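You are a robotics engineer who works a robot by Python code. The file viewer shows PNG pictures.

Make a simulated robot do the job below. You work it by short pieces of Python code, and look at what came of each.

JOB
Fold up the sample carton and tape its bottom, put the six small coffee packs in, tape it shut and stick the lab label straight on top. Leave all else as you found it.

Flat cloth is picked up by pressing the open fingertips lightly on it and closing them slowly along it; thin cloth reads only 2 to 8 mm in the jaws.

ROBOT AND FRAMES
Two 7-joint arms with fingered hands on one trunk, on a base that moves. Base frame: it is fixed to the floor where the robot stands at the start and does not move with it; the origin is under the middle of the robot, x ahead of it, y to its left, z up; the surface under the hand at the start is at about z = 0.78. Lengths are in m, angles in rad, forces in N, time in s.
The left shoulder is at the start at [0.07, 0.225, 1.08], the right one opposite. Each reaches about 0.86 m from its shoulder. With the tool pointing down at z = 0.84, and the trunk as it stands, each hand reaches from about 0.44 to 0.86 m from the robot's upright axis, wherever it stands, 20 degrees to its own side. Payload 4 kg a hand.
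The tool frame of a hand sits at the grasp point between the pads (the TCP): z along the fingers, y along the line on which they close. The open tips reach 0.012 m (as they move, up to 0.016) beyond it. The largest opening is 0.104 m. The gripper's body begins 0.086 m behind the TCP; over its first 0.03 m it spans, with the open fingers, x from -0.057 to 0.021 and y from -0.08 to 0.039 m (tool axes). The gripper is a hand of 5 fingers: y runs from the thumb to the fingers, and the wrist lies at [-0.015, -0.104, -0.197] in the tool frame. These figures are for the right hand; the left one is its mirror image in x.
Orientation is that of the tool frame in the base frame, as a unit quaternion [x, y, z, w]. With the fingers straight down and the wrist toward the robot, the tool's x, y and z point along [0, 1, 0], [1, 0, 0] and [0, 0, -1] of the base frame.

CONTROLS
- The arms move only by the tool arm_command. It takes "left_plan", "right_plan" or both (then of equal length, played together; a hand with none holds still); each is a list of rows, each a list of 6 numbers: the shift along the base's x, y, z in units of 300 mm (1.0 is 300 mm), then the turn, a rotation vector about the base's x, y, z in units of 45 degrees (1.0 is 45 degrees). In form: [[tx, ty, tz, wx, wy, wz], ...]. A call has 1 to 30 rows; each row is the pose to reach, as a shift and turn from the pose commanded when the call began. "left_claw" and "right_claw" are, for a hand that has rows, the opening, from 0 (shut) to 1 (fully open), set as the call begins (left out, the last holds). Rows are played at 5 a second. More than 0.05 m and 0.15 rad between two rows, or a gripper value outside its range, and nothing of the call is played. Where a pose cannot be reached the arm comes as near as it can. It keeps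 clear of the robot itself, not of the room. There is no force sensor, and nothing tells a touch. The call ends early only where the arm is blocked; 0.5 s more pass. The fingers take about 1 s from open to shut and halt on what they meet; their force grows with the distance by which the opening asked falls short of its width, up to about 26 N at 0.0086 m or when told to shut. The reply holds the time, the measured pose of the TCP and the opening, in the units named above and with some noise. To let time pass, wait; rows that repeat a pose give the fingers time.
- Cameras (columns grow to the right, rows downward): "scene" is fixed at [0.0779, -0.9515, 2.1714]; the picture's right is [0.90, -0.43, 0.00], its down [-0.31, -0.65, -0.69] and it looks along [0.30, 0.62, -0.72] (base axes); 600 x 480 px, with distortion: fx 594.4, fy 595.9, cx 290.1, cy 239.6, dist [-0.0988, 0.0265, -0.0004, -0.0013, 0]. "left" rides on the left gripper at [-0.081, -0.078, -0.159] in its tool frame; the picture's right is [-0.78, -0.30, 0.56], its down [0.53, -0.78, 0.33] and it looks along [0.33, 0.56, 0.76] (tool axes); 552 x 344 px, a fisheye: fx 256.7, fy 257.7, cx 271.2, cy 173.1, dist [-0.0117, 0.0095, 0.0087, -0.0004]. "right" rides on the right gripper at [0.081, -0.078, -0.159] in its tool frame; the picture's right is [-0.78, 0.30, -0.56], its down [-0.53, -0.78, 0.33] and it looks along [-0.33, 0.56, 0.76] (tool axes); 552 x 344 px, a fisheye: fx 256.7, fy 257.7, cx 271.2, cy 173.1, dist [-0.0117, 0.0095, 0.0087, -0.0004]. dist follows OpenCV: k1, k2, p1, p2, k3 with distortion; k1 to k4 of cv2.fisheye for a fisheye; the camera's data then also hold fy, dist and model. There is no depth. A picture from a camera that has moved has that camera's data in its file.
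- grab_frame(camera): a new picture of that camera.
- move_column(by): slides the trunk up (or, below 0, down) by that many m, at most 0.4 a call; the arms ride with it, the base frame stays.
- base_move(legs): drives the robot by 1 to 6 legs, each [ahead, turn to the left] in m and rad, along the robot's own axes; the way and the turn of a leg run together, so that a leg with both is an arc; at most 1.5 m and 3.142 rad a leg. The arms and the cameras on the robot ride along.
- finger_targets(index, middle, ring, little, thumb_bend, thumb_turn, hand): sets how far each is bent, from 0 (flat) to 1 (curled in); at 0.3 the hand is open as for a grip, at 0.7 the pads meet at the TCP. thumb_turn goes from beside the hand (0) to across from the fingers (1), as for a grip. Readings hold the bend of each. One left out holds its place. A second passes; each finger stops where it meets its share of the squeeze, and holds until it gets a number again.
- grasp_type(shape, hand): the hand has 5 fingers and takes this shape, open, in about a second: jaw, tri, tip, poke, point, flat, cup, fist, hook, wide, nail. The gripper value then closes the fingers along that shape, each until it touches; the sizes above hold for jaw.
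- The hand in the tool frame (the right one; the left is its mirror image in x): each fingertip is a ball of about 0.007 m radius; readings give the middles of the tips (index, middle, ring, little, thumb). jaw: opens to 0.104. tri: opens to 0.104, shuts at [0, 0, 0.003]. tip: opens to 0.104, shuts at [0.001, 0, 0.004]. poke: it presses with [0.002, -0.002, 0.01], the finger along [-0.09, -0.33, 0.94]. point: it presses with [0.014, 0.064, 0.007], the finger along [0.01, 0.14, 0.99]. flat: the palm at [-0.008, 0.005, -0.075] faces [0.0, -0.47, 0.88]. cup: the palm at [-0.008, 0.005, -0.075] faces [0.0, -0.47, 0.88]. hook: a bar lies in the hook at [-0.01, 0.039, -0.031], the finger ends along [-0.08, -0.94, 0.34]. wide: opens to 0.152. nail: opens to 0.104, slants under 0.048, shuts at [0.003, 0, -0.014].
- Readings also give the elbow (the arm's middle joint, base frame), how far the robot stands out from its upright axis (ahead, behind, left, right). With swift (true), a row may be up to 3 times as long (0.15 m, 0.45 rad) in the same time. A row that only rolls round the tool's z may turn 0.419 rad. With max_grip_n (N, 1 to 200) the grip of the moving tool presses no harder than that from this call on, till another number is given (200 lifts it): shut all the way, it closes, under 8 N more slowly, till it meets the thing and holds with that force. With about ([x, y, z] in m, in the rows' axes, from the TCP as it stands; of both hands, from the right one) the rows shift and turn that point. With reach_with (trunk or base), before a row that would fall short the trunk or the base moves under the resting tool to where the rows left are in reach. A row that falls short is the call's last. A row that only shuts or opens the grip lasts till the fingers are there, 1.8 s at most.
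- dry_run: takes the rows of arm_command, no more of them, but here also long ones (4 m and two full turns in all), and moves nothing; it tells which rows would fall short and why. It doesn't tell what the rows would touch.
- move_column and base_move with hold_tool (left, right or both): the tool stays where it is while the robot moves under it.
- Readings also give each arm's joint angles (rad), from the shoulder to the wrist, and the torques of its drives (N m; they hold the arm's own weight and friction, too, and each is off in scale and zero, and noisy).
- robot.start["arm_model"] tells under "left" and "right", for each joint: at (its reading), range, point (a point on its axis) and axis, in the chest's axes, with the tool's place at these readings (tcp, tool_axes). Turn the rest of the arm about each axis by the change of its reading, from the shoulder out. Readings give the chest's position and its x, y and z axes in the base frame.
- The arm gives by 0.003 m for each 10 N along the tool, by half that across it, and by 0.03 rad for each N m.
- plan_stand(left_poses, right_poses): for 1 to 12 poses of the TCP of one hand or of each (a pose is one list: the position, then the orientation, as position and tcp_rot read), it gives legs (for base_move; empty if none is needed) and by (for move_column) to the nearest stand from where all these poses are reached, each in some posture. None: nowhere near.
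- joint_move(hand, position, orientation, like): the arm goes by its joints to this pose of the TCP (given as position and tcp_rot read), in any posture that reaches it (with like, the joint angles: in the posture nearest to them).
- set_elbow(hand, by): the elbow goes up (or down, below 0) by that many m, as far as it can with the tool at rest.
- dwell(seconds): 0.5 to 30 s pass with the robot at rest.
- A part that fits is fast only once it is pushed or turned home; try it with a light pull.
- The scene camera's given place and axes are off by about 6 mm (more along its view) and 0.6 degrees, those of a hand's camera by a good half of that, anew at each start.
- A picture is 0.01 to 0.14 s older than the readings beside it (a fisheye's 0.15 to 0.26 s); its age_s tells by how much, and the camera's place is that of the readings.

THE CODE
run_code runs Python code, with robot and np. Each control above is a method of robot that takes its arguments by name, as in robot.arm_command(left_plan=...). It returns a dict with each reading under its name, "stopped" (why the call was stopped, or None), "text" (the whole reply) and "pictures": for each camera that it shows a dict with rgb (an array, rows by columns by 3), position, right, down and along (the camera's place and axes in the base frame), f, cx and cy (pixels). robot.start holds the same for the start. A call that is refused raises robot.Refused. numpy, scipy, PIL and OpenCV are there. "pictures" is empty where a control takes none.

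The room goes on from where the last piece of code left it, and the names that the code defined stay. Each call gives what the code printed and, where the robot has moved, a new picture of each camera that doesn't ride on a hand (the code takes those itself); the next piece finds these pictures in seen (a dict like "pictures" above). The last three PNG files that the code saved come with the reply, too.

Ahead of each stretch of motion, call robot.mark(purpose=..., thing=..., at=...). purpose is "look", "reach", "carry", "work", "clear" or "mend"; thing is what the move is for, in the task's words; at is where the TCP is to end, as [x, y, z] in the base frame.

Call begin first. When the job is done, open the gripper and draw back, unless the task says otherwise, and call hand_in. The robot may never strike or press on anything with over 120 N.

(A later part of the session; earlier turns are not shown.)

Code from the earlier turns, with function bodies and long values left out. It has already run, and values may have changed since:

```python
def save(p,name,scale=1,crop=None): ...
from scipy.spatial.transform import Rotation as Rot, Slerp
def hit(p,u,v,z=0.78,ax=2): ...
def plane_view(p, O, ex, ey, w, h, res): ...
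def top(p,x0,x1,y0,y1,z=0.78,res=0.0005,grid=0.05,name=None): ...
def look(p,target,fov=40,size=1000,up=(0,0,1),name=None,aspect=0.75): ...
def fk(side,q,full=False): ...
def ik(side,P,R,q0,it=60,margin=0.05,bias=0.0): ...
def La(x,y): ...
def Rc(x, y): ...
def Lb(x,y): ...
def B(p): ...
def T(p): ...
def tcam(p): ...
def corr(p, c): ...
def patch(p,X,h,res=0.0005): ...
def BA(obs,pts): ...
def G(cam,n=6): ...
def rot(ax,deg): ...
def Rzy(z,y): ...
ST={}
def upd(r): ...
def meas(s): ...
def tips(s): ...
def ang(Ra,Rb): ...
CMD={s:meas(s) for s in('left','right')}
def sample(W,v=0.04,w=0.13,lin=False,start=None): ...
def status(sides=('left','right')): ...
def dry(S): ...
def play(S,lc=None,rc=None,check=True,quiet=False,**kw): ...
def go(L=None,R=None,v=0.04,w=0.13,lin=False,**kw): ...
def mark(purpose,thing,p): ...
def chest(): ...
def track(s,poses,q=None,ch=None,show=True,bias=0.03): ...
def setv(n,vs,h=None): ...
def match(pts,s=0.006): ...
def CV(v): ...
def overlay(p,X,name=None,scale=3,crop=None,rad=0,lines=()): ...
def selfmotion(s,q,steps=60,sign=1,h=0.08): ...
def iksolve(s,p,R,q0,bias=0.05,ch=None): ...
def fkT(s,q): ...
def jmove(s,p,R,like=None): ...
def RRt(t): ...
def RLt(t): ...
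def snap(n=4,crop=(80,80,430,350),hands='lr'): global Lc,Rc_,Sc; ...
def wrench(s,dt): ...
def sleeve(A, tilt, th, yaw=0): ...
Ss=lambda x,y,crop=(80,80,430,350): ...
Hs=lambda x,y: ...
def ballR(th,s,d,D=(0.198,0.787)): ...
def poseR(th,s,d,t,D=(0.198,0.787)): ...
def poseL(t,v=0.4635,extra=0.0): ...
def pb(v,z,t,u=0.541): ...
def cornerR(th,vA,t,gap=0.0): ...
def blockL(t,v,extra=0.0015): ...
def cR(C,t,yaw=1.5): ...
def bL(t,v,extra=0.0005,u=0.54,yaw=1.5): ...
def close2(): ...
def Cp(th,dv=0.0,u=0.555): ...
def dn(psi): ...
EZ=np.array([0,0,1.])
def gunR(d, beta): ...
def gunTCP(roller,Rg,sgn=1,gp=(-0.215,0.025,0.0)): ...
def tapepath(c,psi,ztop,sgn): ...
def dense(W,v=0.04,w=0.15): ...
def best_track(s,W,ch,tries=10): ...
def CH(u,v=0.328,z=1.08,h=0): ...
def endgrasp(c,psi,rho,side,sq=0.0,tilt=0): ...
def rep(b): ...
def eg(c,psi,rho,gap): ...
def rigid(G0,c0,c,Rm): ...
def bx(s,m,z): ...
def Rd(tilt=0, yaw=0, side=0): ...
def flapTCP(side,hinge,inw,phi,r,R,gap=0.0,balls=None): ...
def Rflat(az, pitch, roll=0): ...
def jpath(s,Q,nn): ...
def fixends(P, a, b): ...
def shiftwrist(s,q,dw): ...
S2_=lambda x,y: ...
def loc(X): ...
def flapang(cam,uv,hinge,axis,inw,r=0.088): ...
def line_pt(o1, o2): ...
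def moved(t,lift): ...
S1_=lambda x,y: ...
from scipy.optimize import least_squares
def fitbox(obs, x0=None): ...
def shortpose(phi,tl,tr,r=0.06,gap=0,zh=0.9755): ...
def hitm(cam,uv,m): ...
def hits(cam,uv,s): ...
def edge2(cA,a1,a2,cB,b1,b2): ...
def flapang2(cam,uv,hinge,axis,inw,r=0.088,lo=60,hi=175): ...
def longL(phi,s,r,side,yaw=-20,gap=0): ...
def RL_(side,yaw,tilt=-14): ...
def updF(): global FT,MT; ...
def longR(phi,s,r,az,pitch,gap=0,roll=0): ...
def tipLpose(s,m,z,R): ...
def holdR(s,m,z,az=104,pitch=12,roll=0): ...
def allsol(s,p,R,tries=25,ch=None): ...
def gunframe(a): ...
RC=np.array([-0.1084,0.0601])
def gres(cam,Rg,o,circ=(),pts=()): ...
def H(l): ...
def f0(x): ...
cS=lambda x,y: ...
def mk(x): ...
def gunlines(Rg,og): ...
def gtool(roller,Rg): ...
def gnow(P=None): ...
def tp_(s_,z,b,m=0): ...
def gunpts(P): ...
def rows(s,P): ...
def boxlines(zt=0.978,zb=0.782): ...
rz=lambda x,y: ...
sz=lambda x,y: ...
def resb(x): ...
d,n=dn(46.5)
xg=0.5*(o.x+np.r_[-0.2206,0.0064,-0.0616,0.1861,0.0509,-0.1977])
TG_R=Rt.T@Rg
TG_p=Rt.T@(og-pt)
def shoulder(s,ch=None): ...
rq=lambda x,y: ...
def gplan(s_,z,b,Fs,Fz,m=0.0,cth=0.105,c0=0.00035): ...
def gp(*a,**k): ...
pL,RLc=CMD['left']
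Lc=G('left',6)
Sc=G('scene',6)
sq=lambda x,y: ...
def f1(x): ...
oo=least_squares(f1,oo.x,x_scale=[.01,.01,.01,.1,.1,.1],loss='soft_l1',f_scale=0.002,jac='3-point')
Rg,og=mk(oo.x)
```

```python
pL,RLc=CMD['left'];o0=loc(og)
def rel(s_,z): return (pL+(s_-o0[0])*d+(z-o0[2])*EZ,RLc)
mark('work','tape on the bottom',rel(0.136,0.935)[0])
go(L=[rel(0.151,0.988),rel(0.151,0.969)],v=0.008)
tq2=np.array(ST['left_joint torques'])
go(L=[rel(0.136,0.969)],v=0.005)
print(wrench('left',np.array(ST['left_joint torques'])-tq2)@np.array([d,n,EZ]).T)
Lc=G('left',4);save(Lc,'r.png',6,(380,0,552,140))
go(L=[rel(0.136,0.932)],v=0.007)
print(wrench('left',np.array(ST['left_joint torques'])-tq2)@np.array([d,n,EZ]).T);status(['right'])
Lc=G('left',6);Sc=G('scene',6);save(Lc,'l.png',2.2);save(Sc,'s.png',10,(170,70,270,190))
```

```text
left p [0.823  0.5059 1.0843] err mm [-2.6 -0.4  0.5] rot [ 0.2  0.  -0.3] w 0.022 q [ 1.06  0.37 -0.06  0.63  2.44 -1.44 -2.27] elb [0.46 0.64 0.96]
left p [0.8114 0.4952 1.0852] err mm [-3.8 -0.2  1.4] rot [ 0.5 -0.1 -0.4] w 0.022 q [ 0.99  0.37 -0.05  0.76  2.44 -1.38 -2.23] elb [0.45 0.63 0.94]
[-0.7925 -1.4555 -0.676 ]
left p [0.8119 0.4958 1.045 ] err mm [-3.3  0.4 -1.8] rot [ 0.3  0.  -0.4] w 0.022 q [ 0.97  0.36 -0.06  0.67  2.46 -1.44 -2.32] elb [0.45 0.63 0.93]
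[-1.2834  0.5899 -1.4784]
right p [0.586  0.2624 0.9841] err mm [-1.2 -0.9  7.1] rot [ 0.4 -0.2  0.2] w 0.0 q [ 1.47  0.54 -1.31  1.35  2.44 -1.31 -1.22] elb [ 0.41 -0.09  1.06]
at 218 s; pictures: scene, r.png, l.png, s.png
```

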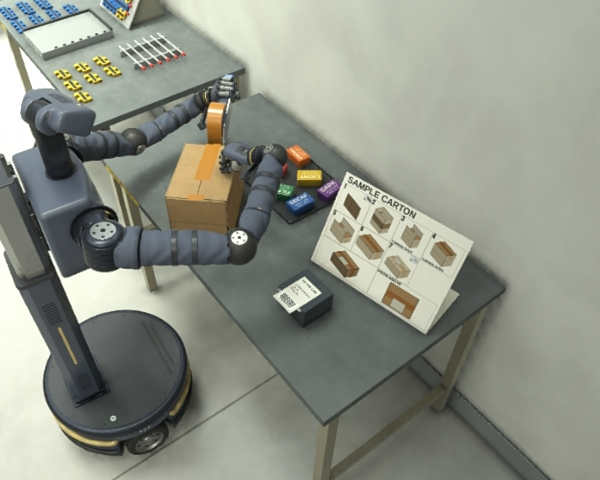

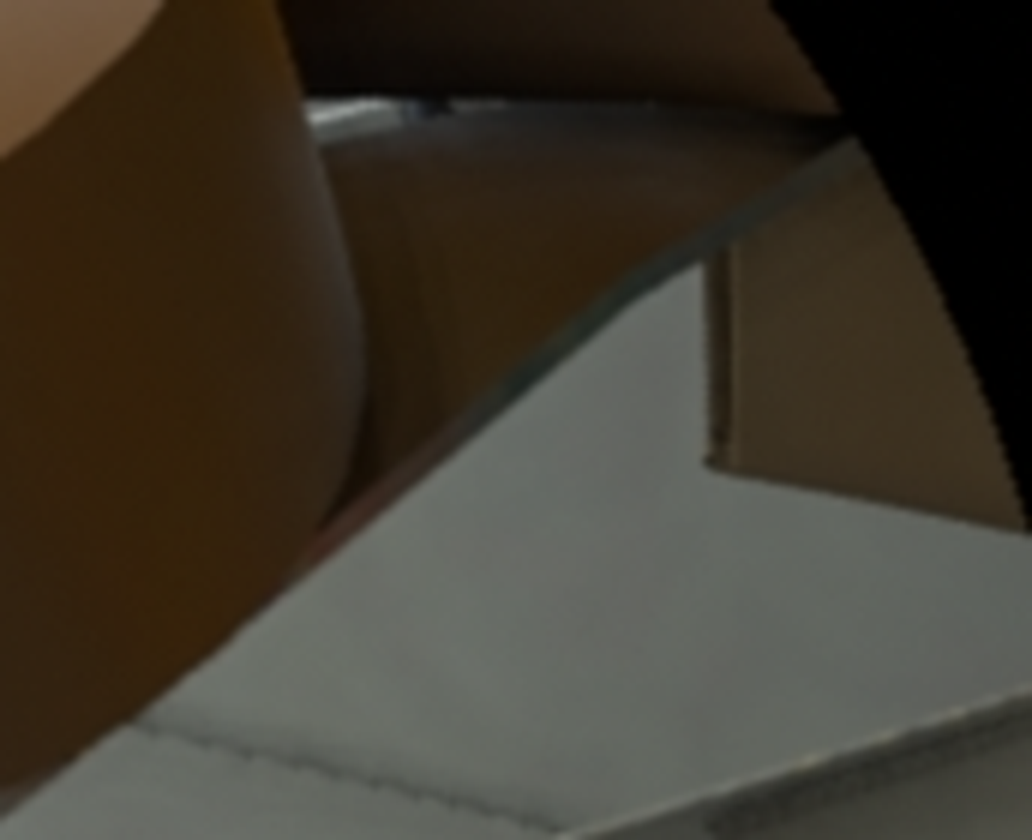

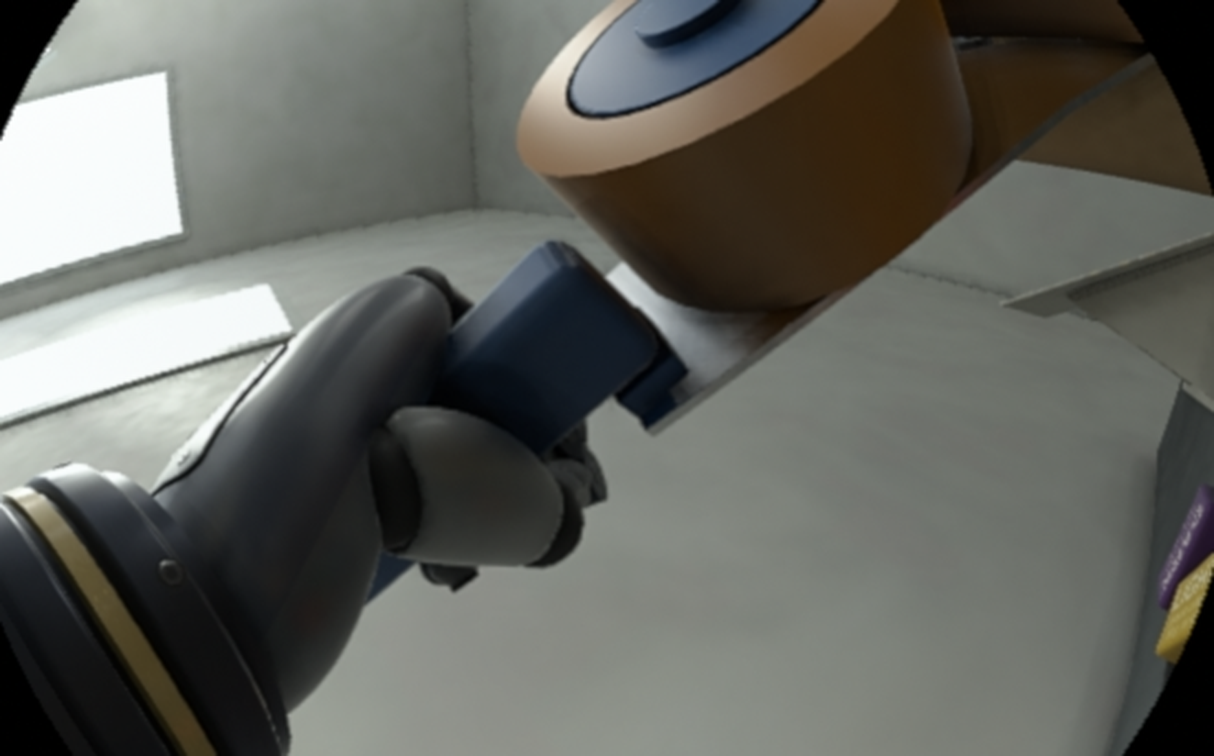

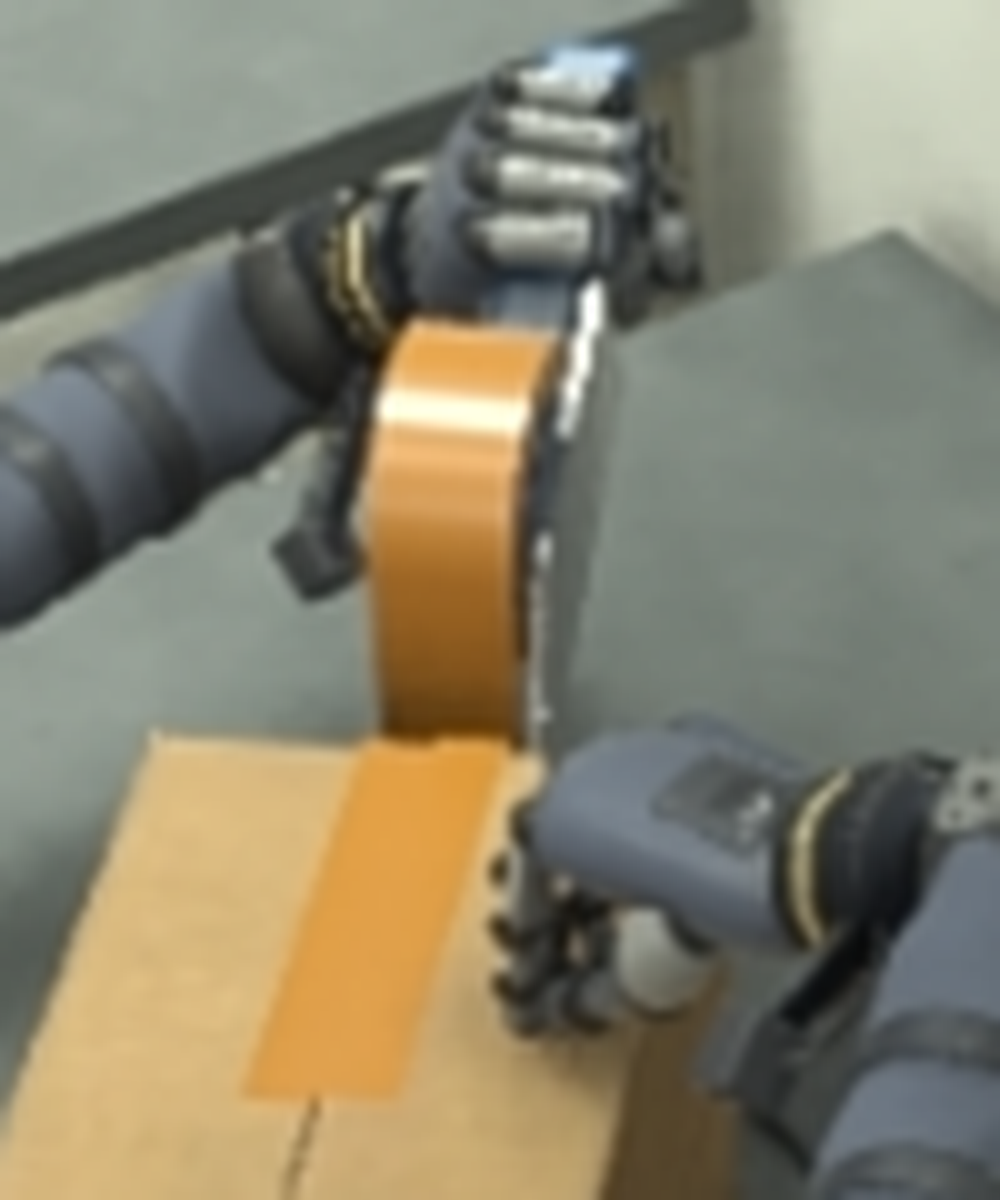

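```python
pt,Rt=meas('left')
def f1(x):
    Rg,o=mk(x)
    return gres(Lc,Rg,o,[((RC,0.055,0.026),H([(517,140),(527,165),(560,177),(620,166),(700,137),(780,97),(850,47),(896,3),(541,88),(590,30),(618,3)])),((RC,0.038,0.026),H([(567,93),(576,111),(606,118),(675,102),(745,66),(795,28),(822,2),(597,42),(635,6)])),((RC,0.055,-0.022),H([(660,295),(720,310),(780,309),(840,290),(905,250),(955,200)]))],
      [((-0.1851,0.018,-0.029),Hs(652,436),1)])
oo=least_squares(f1,xg,x_scale=[.01,.01,.01,.1,.1,.1],loss='soft_l1',f_scale=0.002,jac='3-point');print(oo.x.round(4),np.degrees(oo.x[3:]).round(1),np.abs(oo.fun).max())
Rg,og=mk(oo.x);print(loc(og),np.degrees(np.arctan2(-Rg[:,0]@d,-Rg[2,0])))
print('wall right edge',loc(hitm(Lc,Hs(1020,161),-0.091)),loc(hitm(Lc,Hs(1200,194),-0.091)))
```

```text
[-0.2234 -0.0027 -0.071   0.1809  0.0091 -0.1507] [10.4  0.5 -8.6] 0.0007842006976144377
[0.1488 0.0099 0.9087] 64.76503345283591
wall right edge [ 0.1308 -0.091   0.9651] [ 0.1303 -0.091   0.8893]
at 218 s; pictures: none, as the robot has not moved
```

```python
pL,RLc=CMD['left'];e0=np.degrees(Rot.from_matrix(meas('left')[1]@RLc.T).as_rotvec())
def torq(e0): 
    e=np.degrees(Rot.from_matrix(meas('left')[1]@CMD['left'][1].T).as_rotvec());return round(float(np.radians((e-e0)@n)/0.03),2)
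tq2=np.array(ST['left_joint torques'])
mark('work','tape on the bottom',pL-0.02*d+0.015*EZ)
for ds,dz in [(0.010,0.008),(0.019,0.014)]:
    go(L=[(pL-ds*d+dz*EZ,RLc)],v=0.006)
    print('torque',torq(e0),wrench('left',np.array(ST['left_joint torques'])-tq2)@np.array([d,n,EZ]).T);status(['right'])
Lc=G('left',6);Sc=G('scene',6);save(Lc,'l.png',2.2);save(Sc,'s.png',10,(170,70,270,190))
```

```text
left p [0.8057 0.4895 1.0551] err mm [-2.7  1.4  0.3] rot [ 0.6 -0.3 -0.4] w 0.022 q [ 0.93  0.36 -0.05  0.78  2.46 -1.39 -2.28] elb [0.44 0.63 0.92]
torque -0.24 [-1.0909  0.6392 -0.8284]
right p [0.586  0.2625 0.9841] err mm [-1.2 -0.8  7.1] rot [ 0.4 -0.2  0.2] w 0.0 q [ 1.47  0.54 -1.31  1.35  2.44 -1.31 -1.22] elb [ 0.41 -0.09  1.06]
left p [0.7986 0.4831 1.0611] err mm [-3.5  1.5  0.3] rot [ 1.1 -0.9 -0.6] w 0.022 q [ 0.91  0.36 -0.05  0.84  2.45 -1.36 -2.26] elb [0.43 0.63 0.91]
torque -0.7 [-2.4534 -0.5517 -0.755 ]
right p [0.5866 0.2644 0.9835] err mm [-0.6  1.   6.5] rot [ 0.4 -0.2  0.2] w 0.0 q [ 1.47  0.54 -1.31  1.35  2.44 -1.31 -1.22] elb [ 0.41 -0.09  1.06]
at 220 s; pictures: scene, l.png, s.png
```

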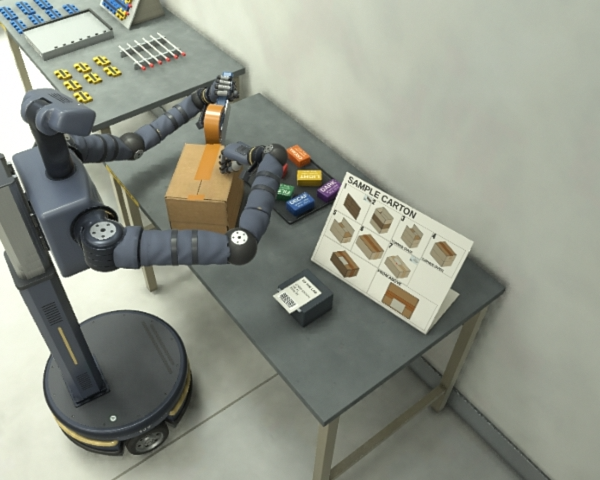

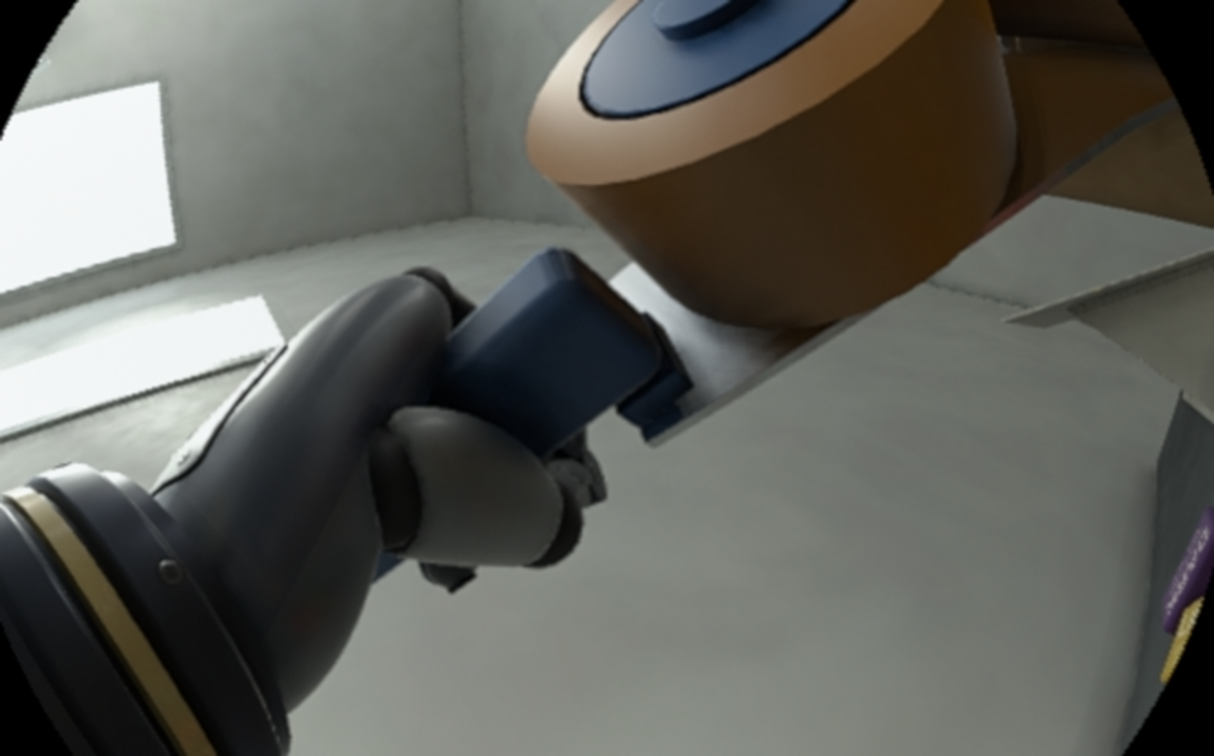

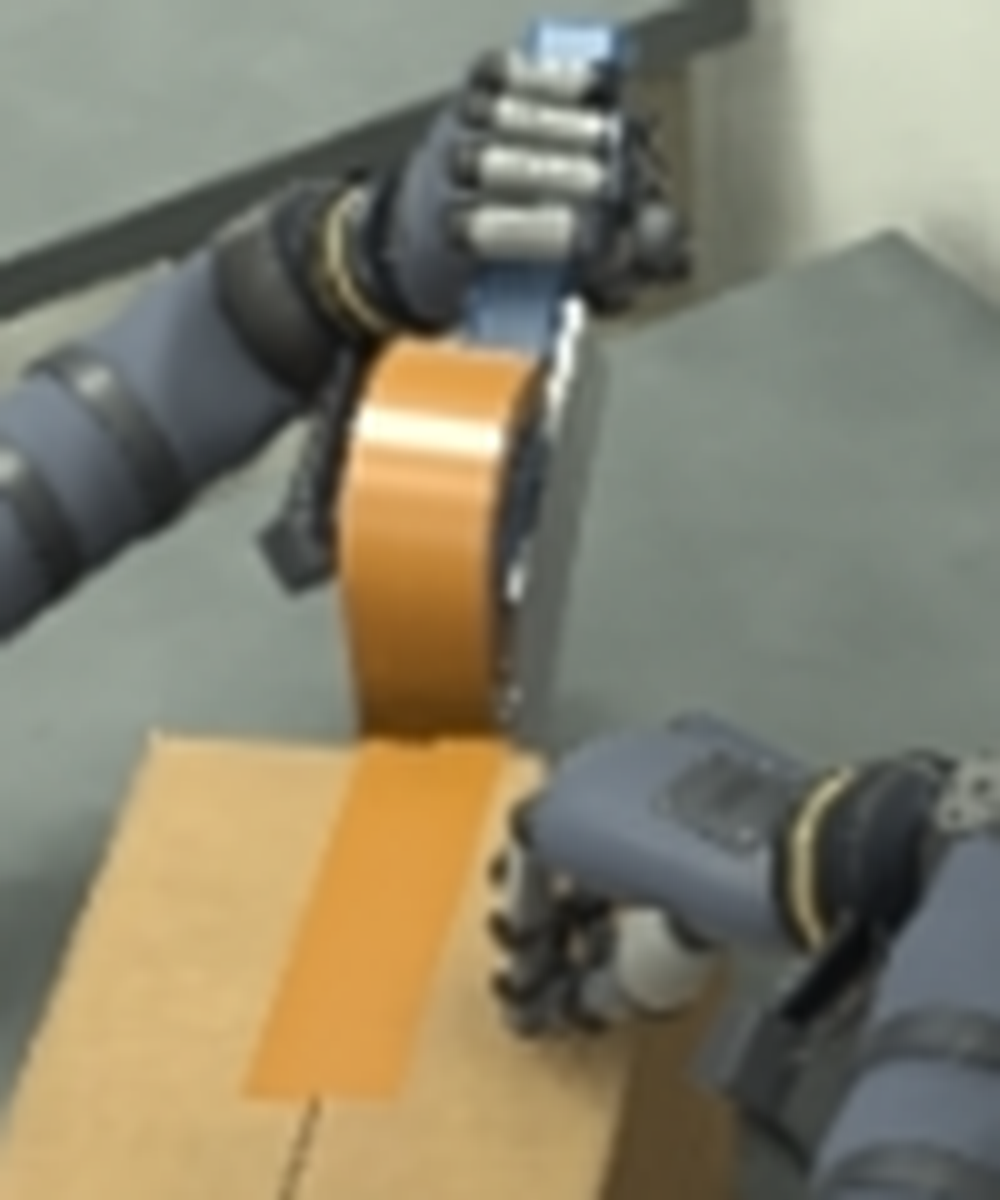

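```python
pt,Rt=meas('left')
def f1(x):
    Rg,o=mk(x)
    return gres(Lc,Rg,o,[((RC,0.055,0.026),H([(527,135),(540,170),(590,186),(650,176),(730,150),(810,108),(890,55),(945,3),(548,85),(590,30),(618,3)])),((RC,0.038,0.026),H([(580,88),(590,110),(625,119),(700,102),(770,66),(820,30),(852,2),(605,42),(645,4)])),((RC,0.055,-0.022),H([(680,305),(740,325),(810,328),(880,306),(950,262),(1000,212)]))],
      [((-0.1851,0.018,-0.029),Hs(649,446),1)])
oo=least_squares(f1,oo.x,x_scale=[.01,.01,.01,.1,.1,.1],loss='soft_l1',f_scale=0.002,jac='3-point');print(oo.x.round(4),np.degrees(oo.x[3:]).round(1),np.abs(oo.fun).max())
Rg,og=mk(oo.x);print(loc(og),np.degrees(np.arctan2(-Rg[:,0]@d,-Rg[2,0])),(np.array([d,n,EZ])@Rg[:,2]).round(3))
pL,RLc=CMD['left']
def turn(P,piv,deg,sh=np.zeros(3)):
    Rm=rot(n,deg);return piv+Rm@(P[0]-piv)+sh,Rm@P[1]
for dg in (12,17,22):
    W=[turn(CMD['left'],og,dg/2,0.005*EZ),turn(CMD['left'],og,dg,0.012*EZ),turn(CMD['left'],og,dg,0.06*EZ)]
    print(dg,[round(float(np.linalg.norm(P[0]+P[1]@[0.015,-0.104,-0.197]-shoulder('left'))),3) for P in W],dry(sample({'left':W},0.01,0.08))[:80])
```

```text
[-0.2211 -0.0266 -0.0818  0.1732 -0.0216 -0.0393] [ 9.9 -1.2 -2.3] 0.000744173664370879
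[0.1504 0.017  0.9016] 57.029279695035704 [0.061 0.998 0.019]
12 [0.608, 0.615, 0.603] every row is in reach
left fingertips at the last pose, as now bent (base frame)
17 [0.612, 0.621, 0.607] every row is in reach
left fingertips at the last pose, as now bent (base frame)
22 [0.615, 0.626, 0.611] every row is in reach
left fingertips at the last pose, as now bent (base frame)
at 220 s; pictures: scene
```

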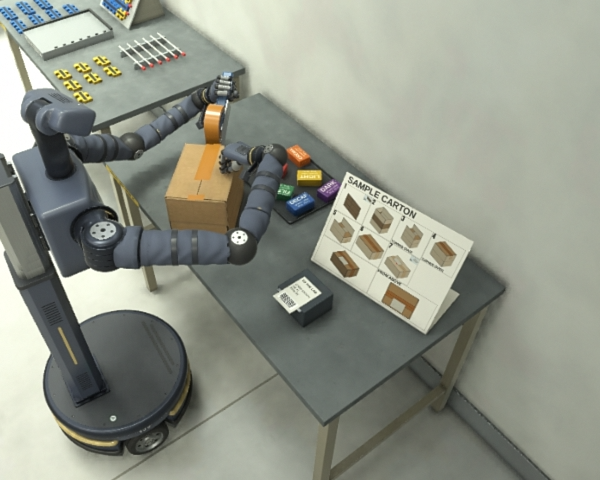

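```python
def settg(x_,ref='cmd'):
    # gun in the commanded tool frame (so the arm's present give is kept, too)
    global TG_R,TG_p
    Rg,og=mk(x_);p,R=CMD['left'] if ref=='cmd' else meas('left');TG_R=R.T@Rg;TG_p=R.T@(og-p)
settg(oo.x);s_w=loc(og)[0]
mark('work','tape on the bottom',tp_(s_w,0.964,77,0.008)[0])
go(L=[tp_(s_w-0.001,0.906,67,0.014),tp_(s_w-0.001,0.915,77,0.010)],v=0.01,w=0.08)
print('torque',torq(e0),wrench('left',np.array(ST['left_joint torques'])-tq2)@np.array([d,n,EZ]).T);status(['right'])
Lc=G('left',6);save(Lc,'r.png',2.2)
go(L=[tp_(s_w-0.001,0.958,77,0.008)],v=0.007)
print('torque',torq(e0),wrench('left',np.array(ST['left_joint torques'])-tq2)@np.array([d,n,EZ]).T);status(['right'])
Lc=G('left',6);Sc=G('scene',6);save(Lc,'l.png',2.2);save(Sc,'s.png',10,(170,70,270,190))
```

```text
left p [0.8291 0.5199 1.0124] err mm [-2.7 -1.3  1.1] rot [ 0.9 -0.8 -0.8] w 0.0217 q [ 0.85  0.27  0.16  0.72  2.44 -1.31 -2.18] elb [0.43 0.61 0.9 ]
torque -0.6 [-5.1499  0.9609 -0.4723]
right p [0.5868 0.2642 0.9835] err mm [-0.4  0.9  6.5] rot [ 0.4 -0.2  0.2] w 0.0 q [ 1.46  0.54 -1.31  1.35  2.44 -1.31 -1.22] elb [ 0.41 -0.09  1.06]
left p [0.8305 0.5203 1.0529] err mm [-2.8  0.4 -1.4] rot [ 0.5 -0.4 -1.1] w 0.0217 q [ 0.86  0.27  0.16  0.83  2.42 -1.22 -2.09] elb [0.43 0.61 0.9 ]
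torque -0.22 [-3.7734  0.3781 -0.5742]
right p [0.5868 0.2642 0.9834] err mm [-0.4  0.9  6.4] rot [ 0.4 -0.2  0.2] w 0.0 q [ 1.46  0.54 -1.31  1.35  2.44 -1.31 -1.22] elb [ 0.41 -0.09  1.06]
at 224 s; pictures: scene, r.png, l.png, s.png
```

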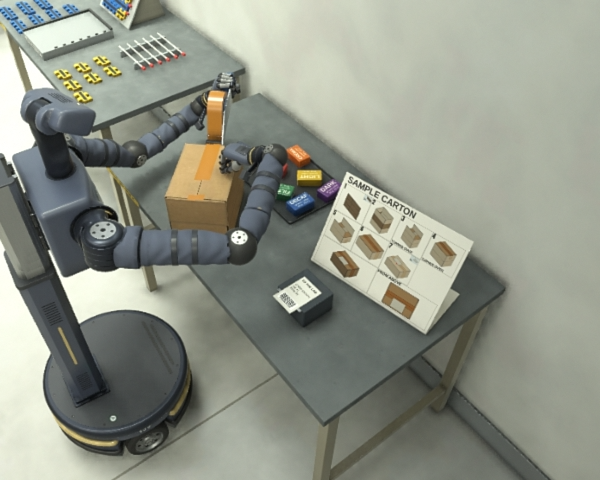

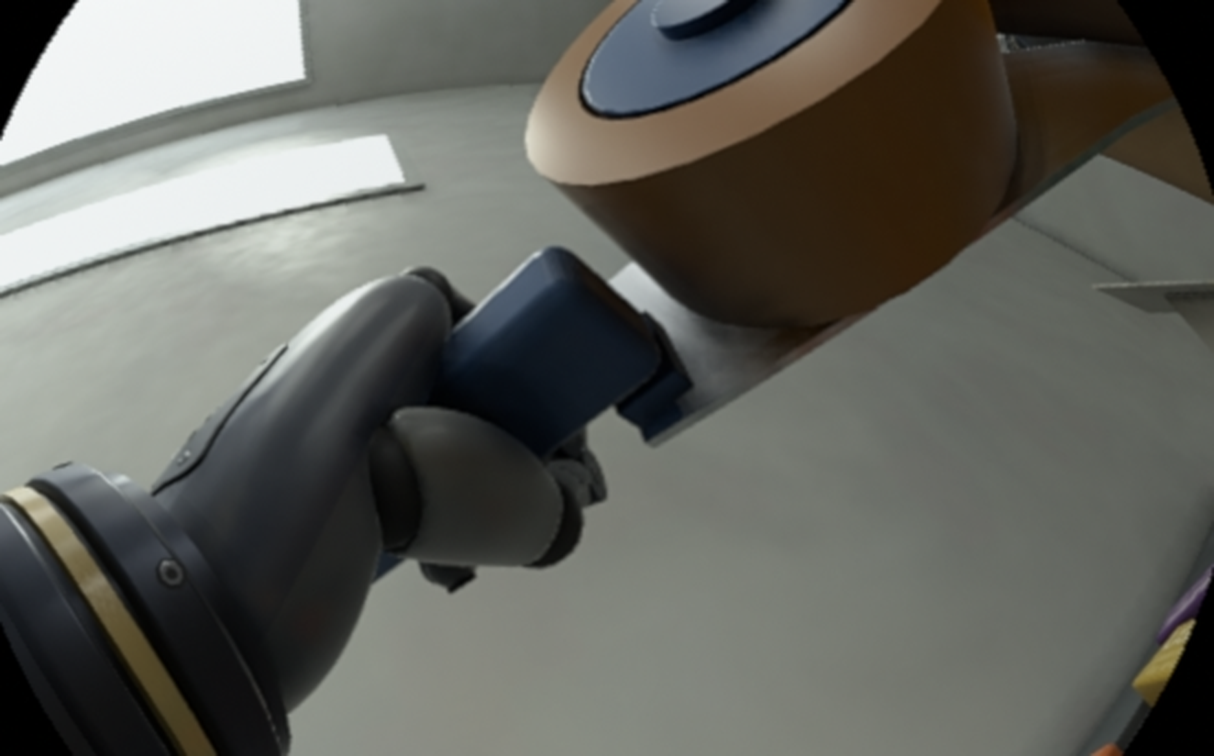

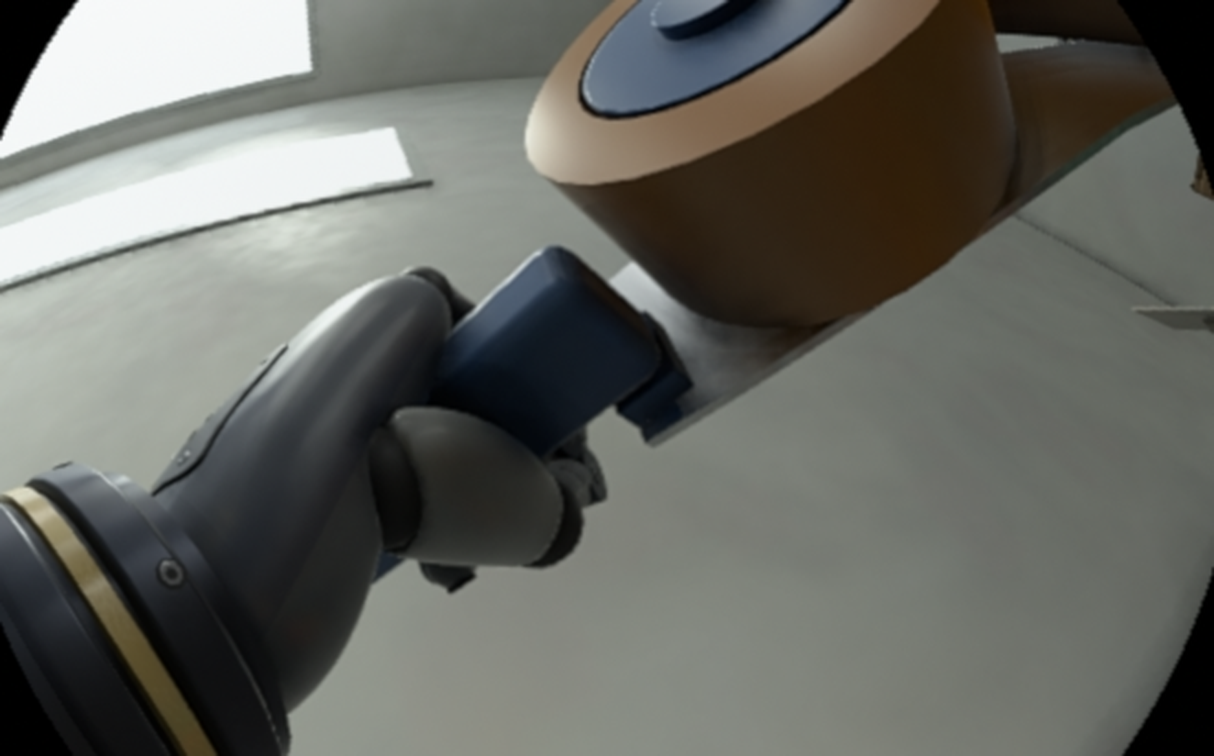

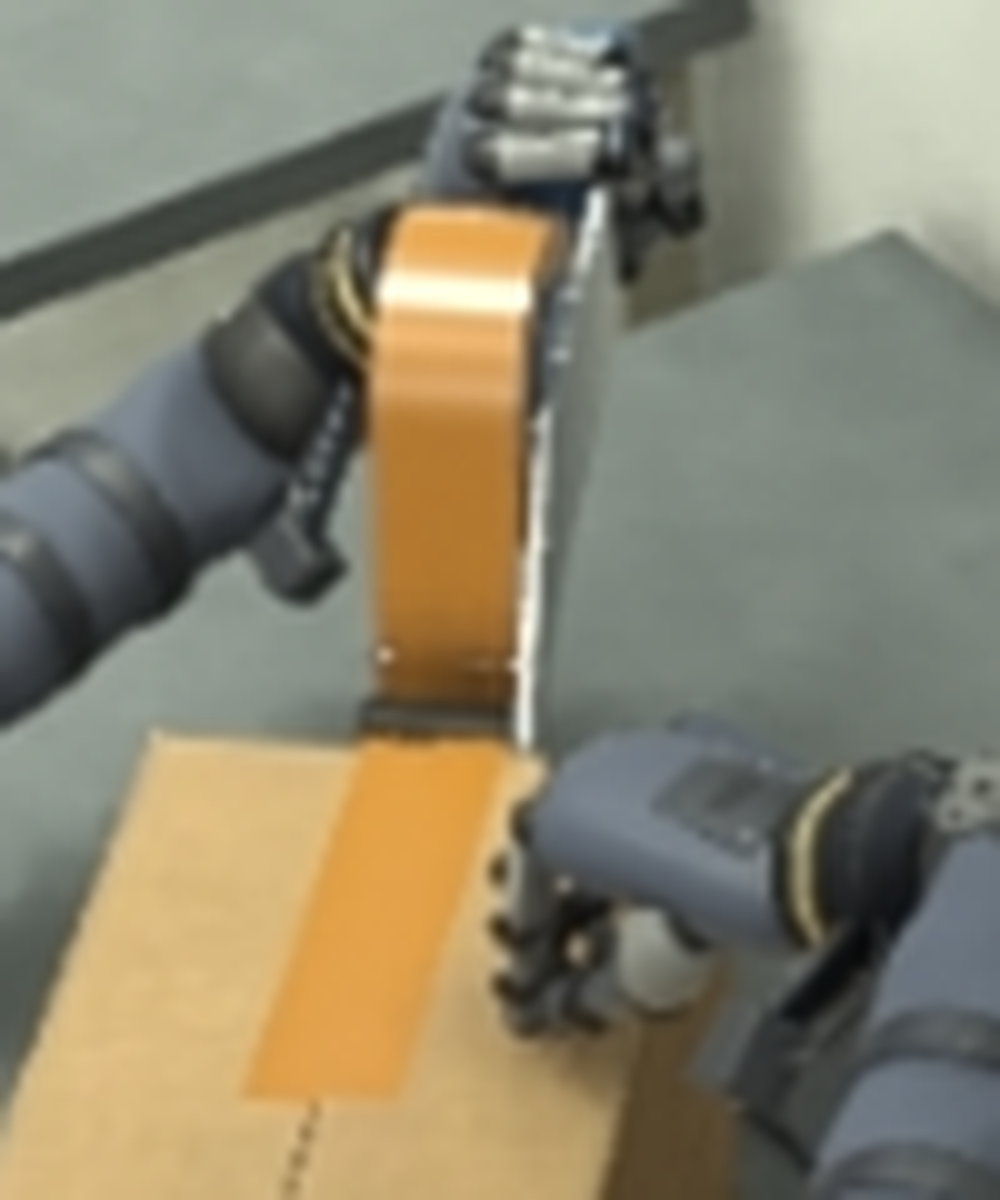

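```python
mark('work','tape on the bottom',tp_(s_w-0.005,0.92,81,0.008)[0])
go(L=[tp_(s_w-0.0055,0.960,81,0.008)],v=0.004,w=0.04)
print('torque',torq(e0),wrench('left',np.array(ST['left_joint torques'])-tq2)@np.array([d,n,EZ]).T);status(['right'])
Sc=G('scene',6);save(Sc,'r.png',10,(170,70,270,190))
go(L=[tp_(s_w-0.0055,0.918,81,0.008)],v=0.007)
print('torque',torq(e0),wrench('left',np.array(ST['left_joint torques'])-tq2)@np.array([d,n,EZ]).T);status(['right'])
Lc=G('left',6);Sc=G('scene',6);save(Lc,'l.png',2.2);save(Sc,'s.png',10,(170,70,270,190))
```

```text
left p [0.8338 0.5228 1.0412] err mm [-0.7  1.7 -0.5] rot [ 0.7 -0.5 -0.9] w 0.0217 q [ 0.84  0.26  0.18  0.83  2.42 -1.19 -2.06] elb [0.43 0.6  0.89]
torque -0.37 [-8.0185 -0.4374 -0.9353]
right p [0.5868 0.2646 0.9834] err mm [-0.3  1.3  6.4] rot [ 0.5 -0.2  0.2] w 0.0 q [ 1.46  0.54 -1.31  1.35  2.44 -1.31 -1.22] elb [ 0.41 -0.09  1.06]
left p [0.8322 0.5241 1.001 ] err mm [-2.2  3.   1.3] rot [ 0.6 -0.4 -1.1] w 0.0217 q [ 0.83  0.24  0.2   0.71  2.42 -1.29 -2.14] elb [0.43 0.6  0.89]
torque -0.28 [-7.7076  0.8895 -0.8544]
right p [0.5866 0.2646 0.9834] err mm [-0.5  1.2  6.4] rot [ 0.3 -0.1  0.2] w 0.0 q [ 1.46  0.54 -1.31  1.36  2.44 -1.31 -1.22] elb [ 0.41 -0.09  1.06]
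at 227 s; pictures: scene, r.png, l.png, s.png
```

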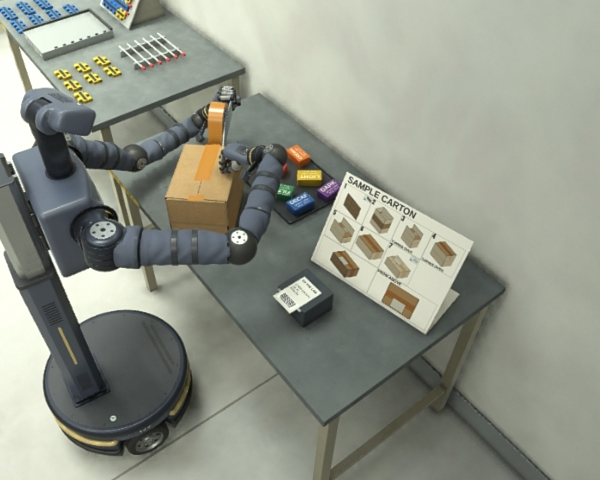

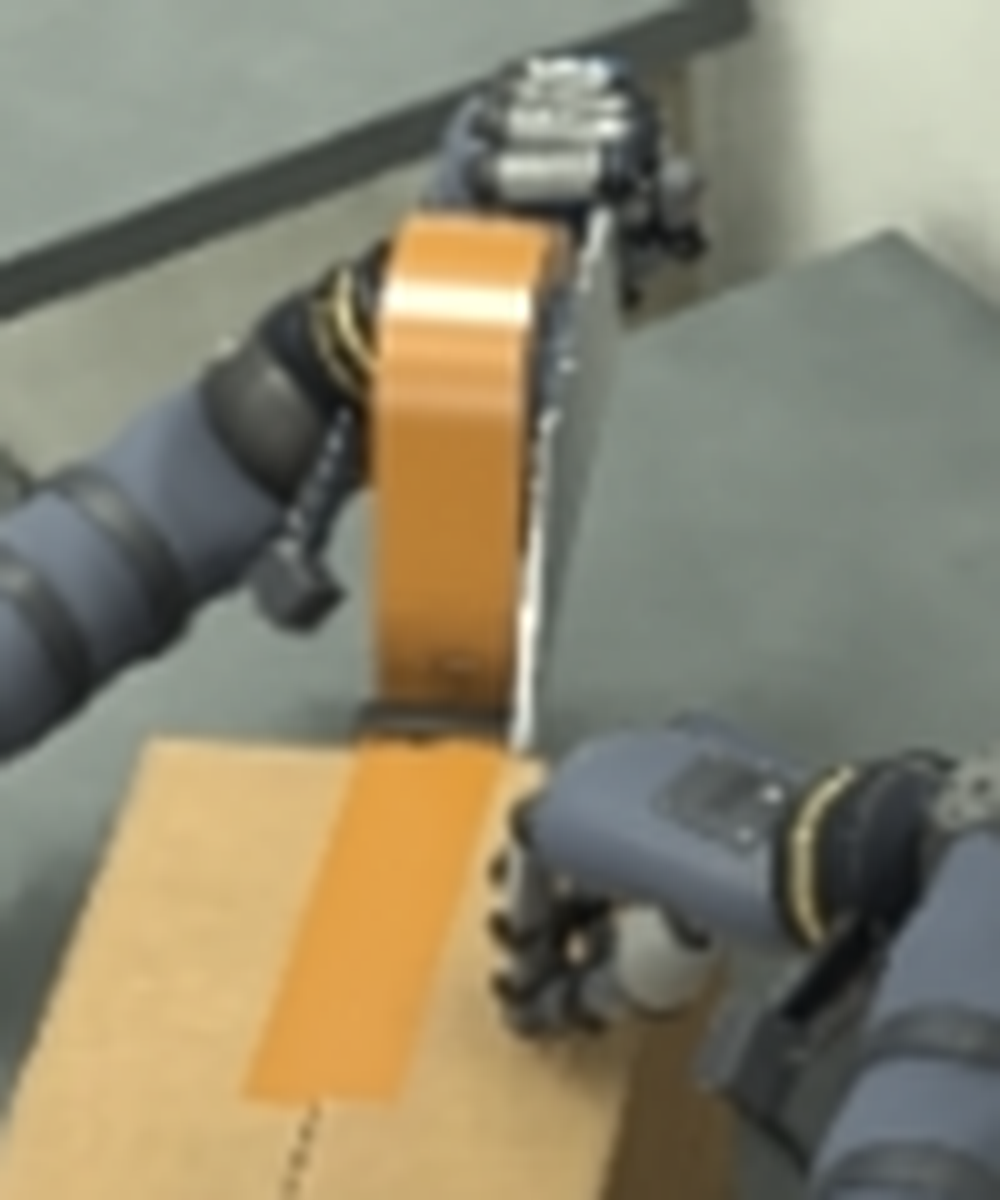

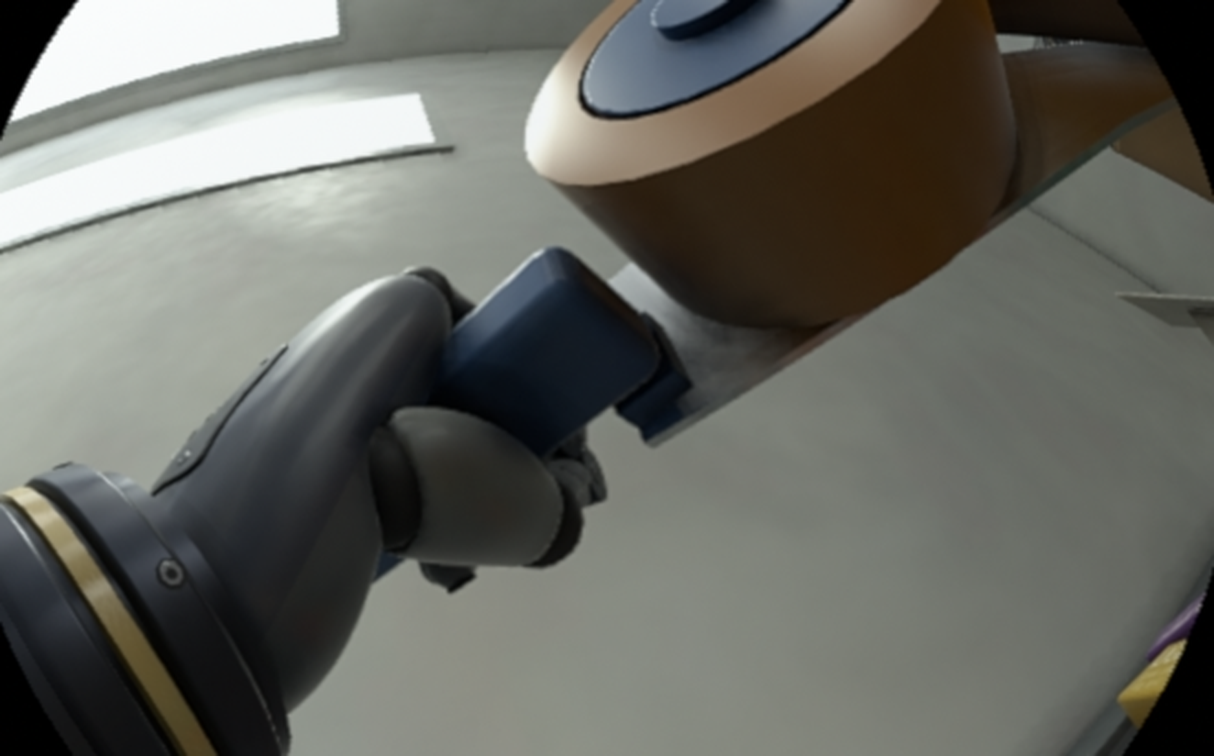

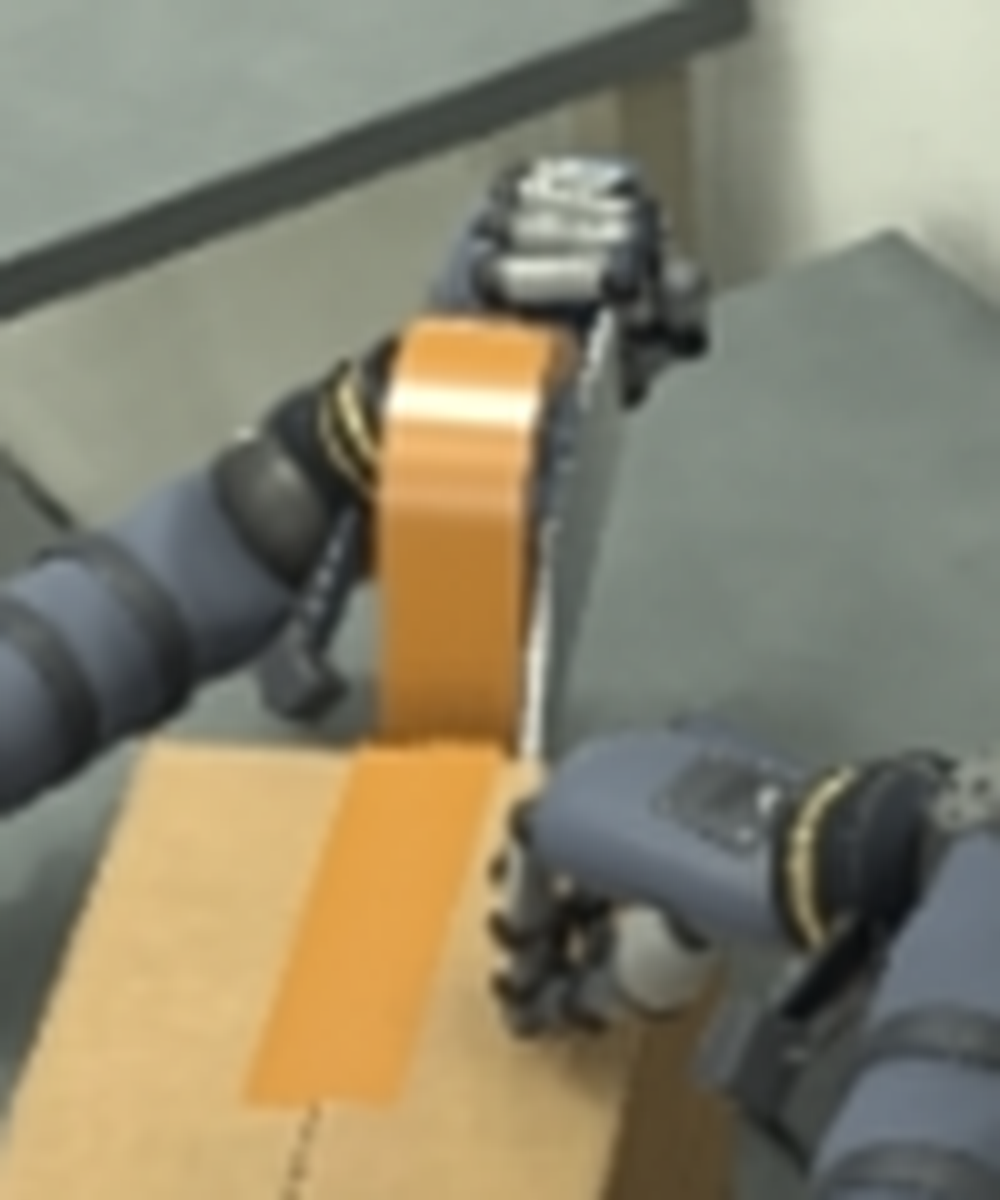

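```python
mark('work','cut the tape',tp_(s_w-0.003,0.915,25,0.008)[0])
go(L=[tp_(s_w-0.002,0.919,66,0.008),tp_(s_w-0.001,0.919,45,0.008),tp_(s_w-0.003,0.917,25,0.008)],v=0.03,w=0.11)
print('torque',torq(e0),wrench('left',np.array(ST['left_joint torques'])-tq2)@np.array([d,n,EZ]).T);status(['right'])
Lc=G('left',6);Sc=G('scene',6);save(Lc,'l.png',2.2);save(Sc,'s.png',10,(170,70,270,190))
```

```text
left p [0.7228 0.4094 1.1421] err mm [-2.3  3.5  3.5] rot [ 1.8 -1.  -0.2] w 0.0217 q [ 0.91  0.39 -0.09  1.37  2.12 -1.28 -2.24] elb [0.44 0.64 0.92]
torque -1.06 [-3.8636 -5.8095 -7.4477]
right p [0.5862 0.2645 0.9833] err mm [-1.   1.2  6.3] rot [ 0.3 -0.3  0.1] w 0.0 q [ 1.47  0.54 -1.31  1.35  2.44 -1.31 -1.22] elb [ 0.4  -0.09  1.06]
at 229 s; pictures: scene, l.png, s.png
```

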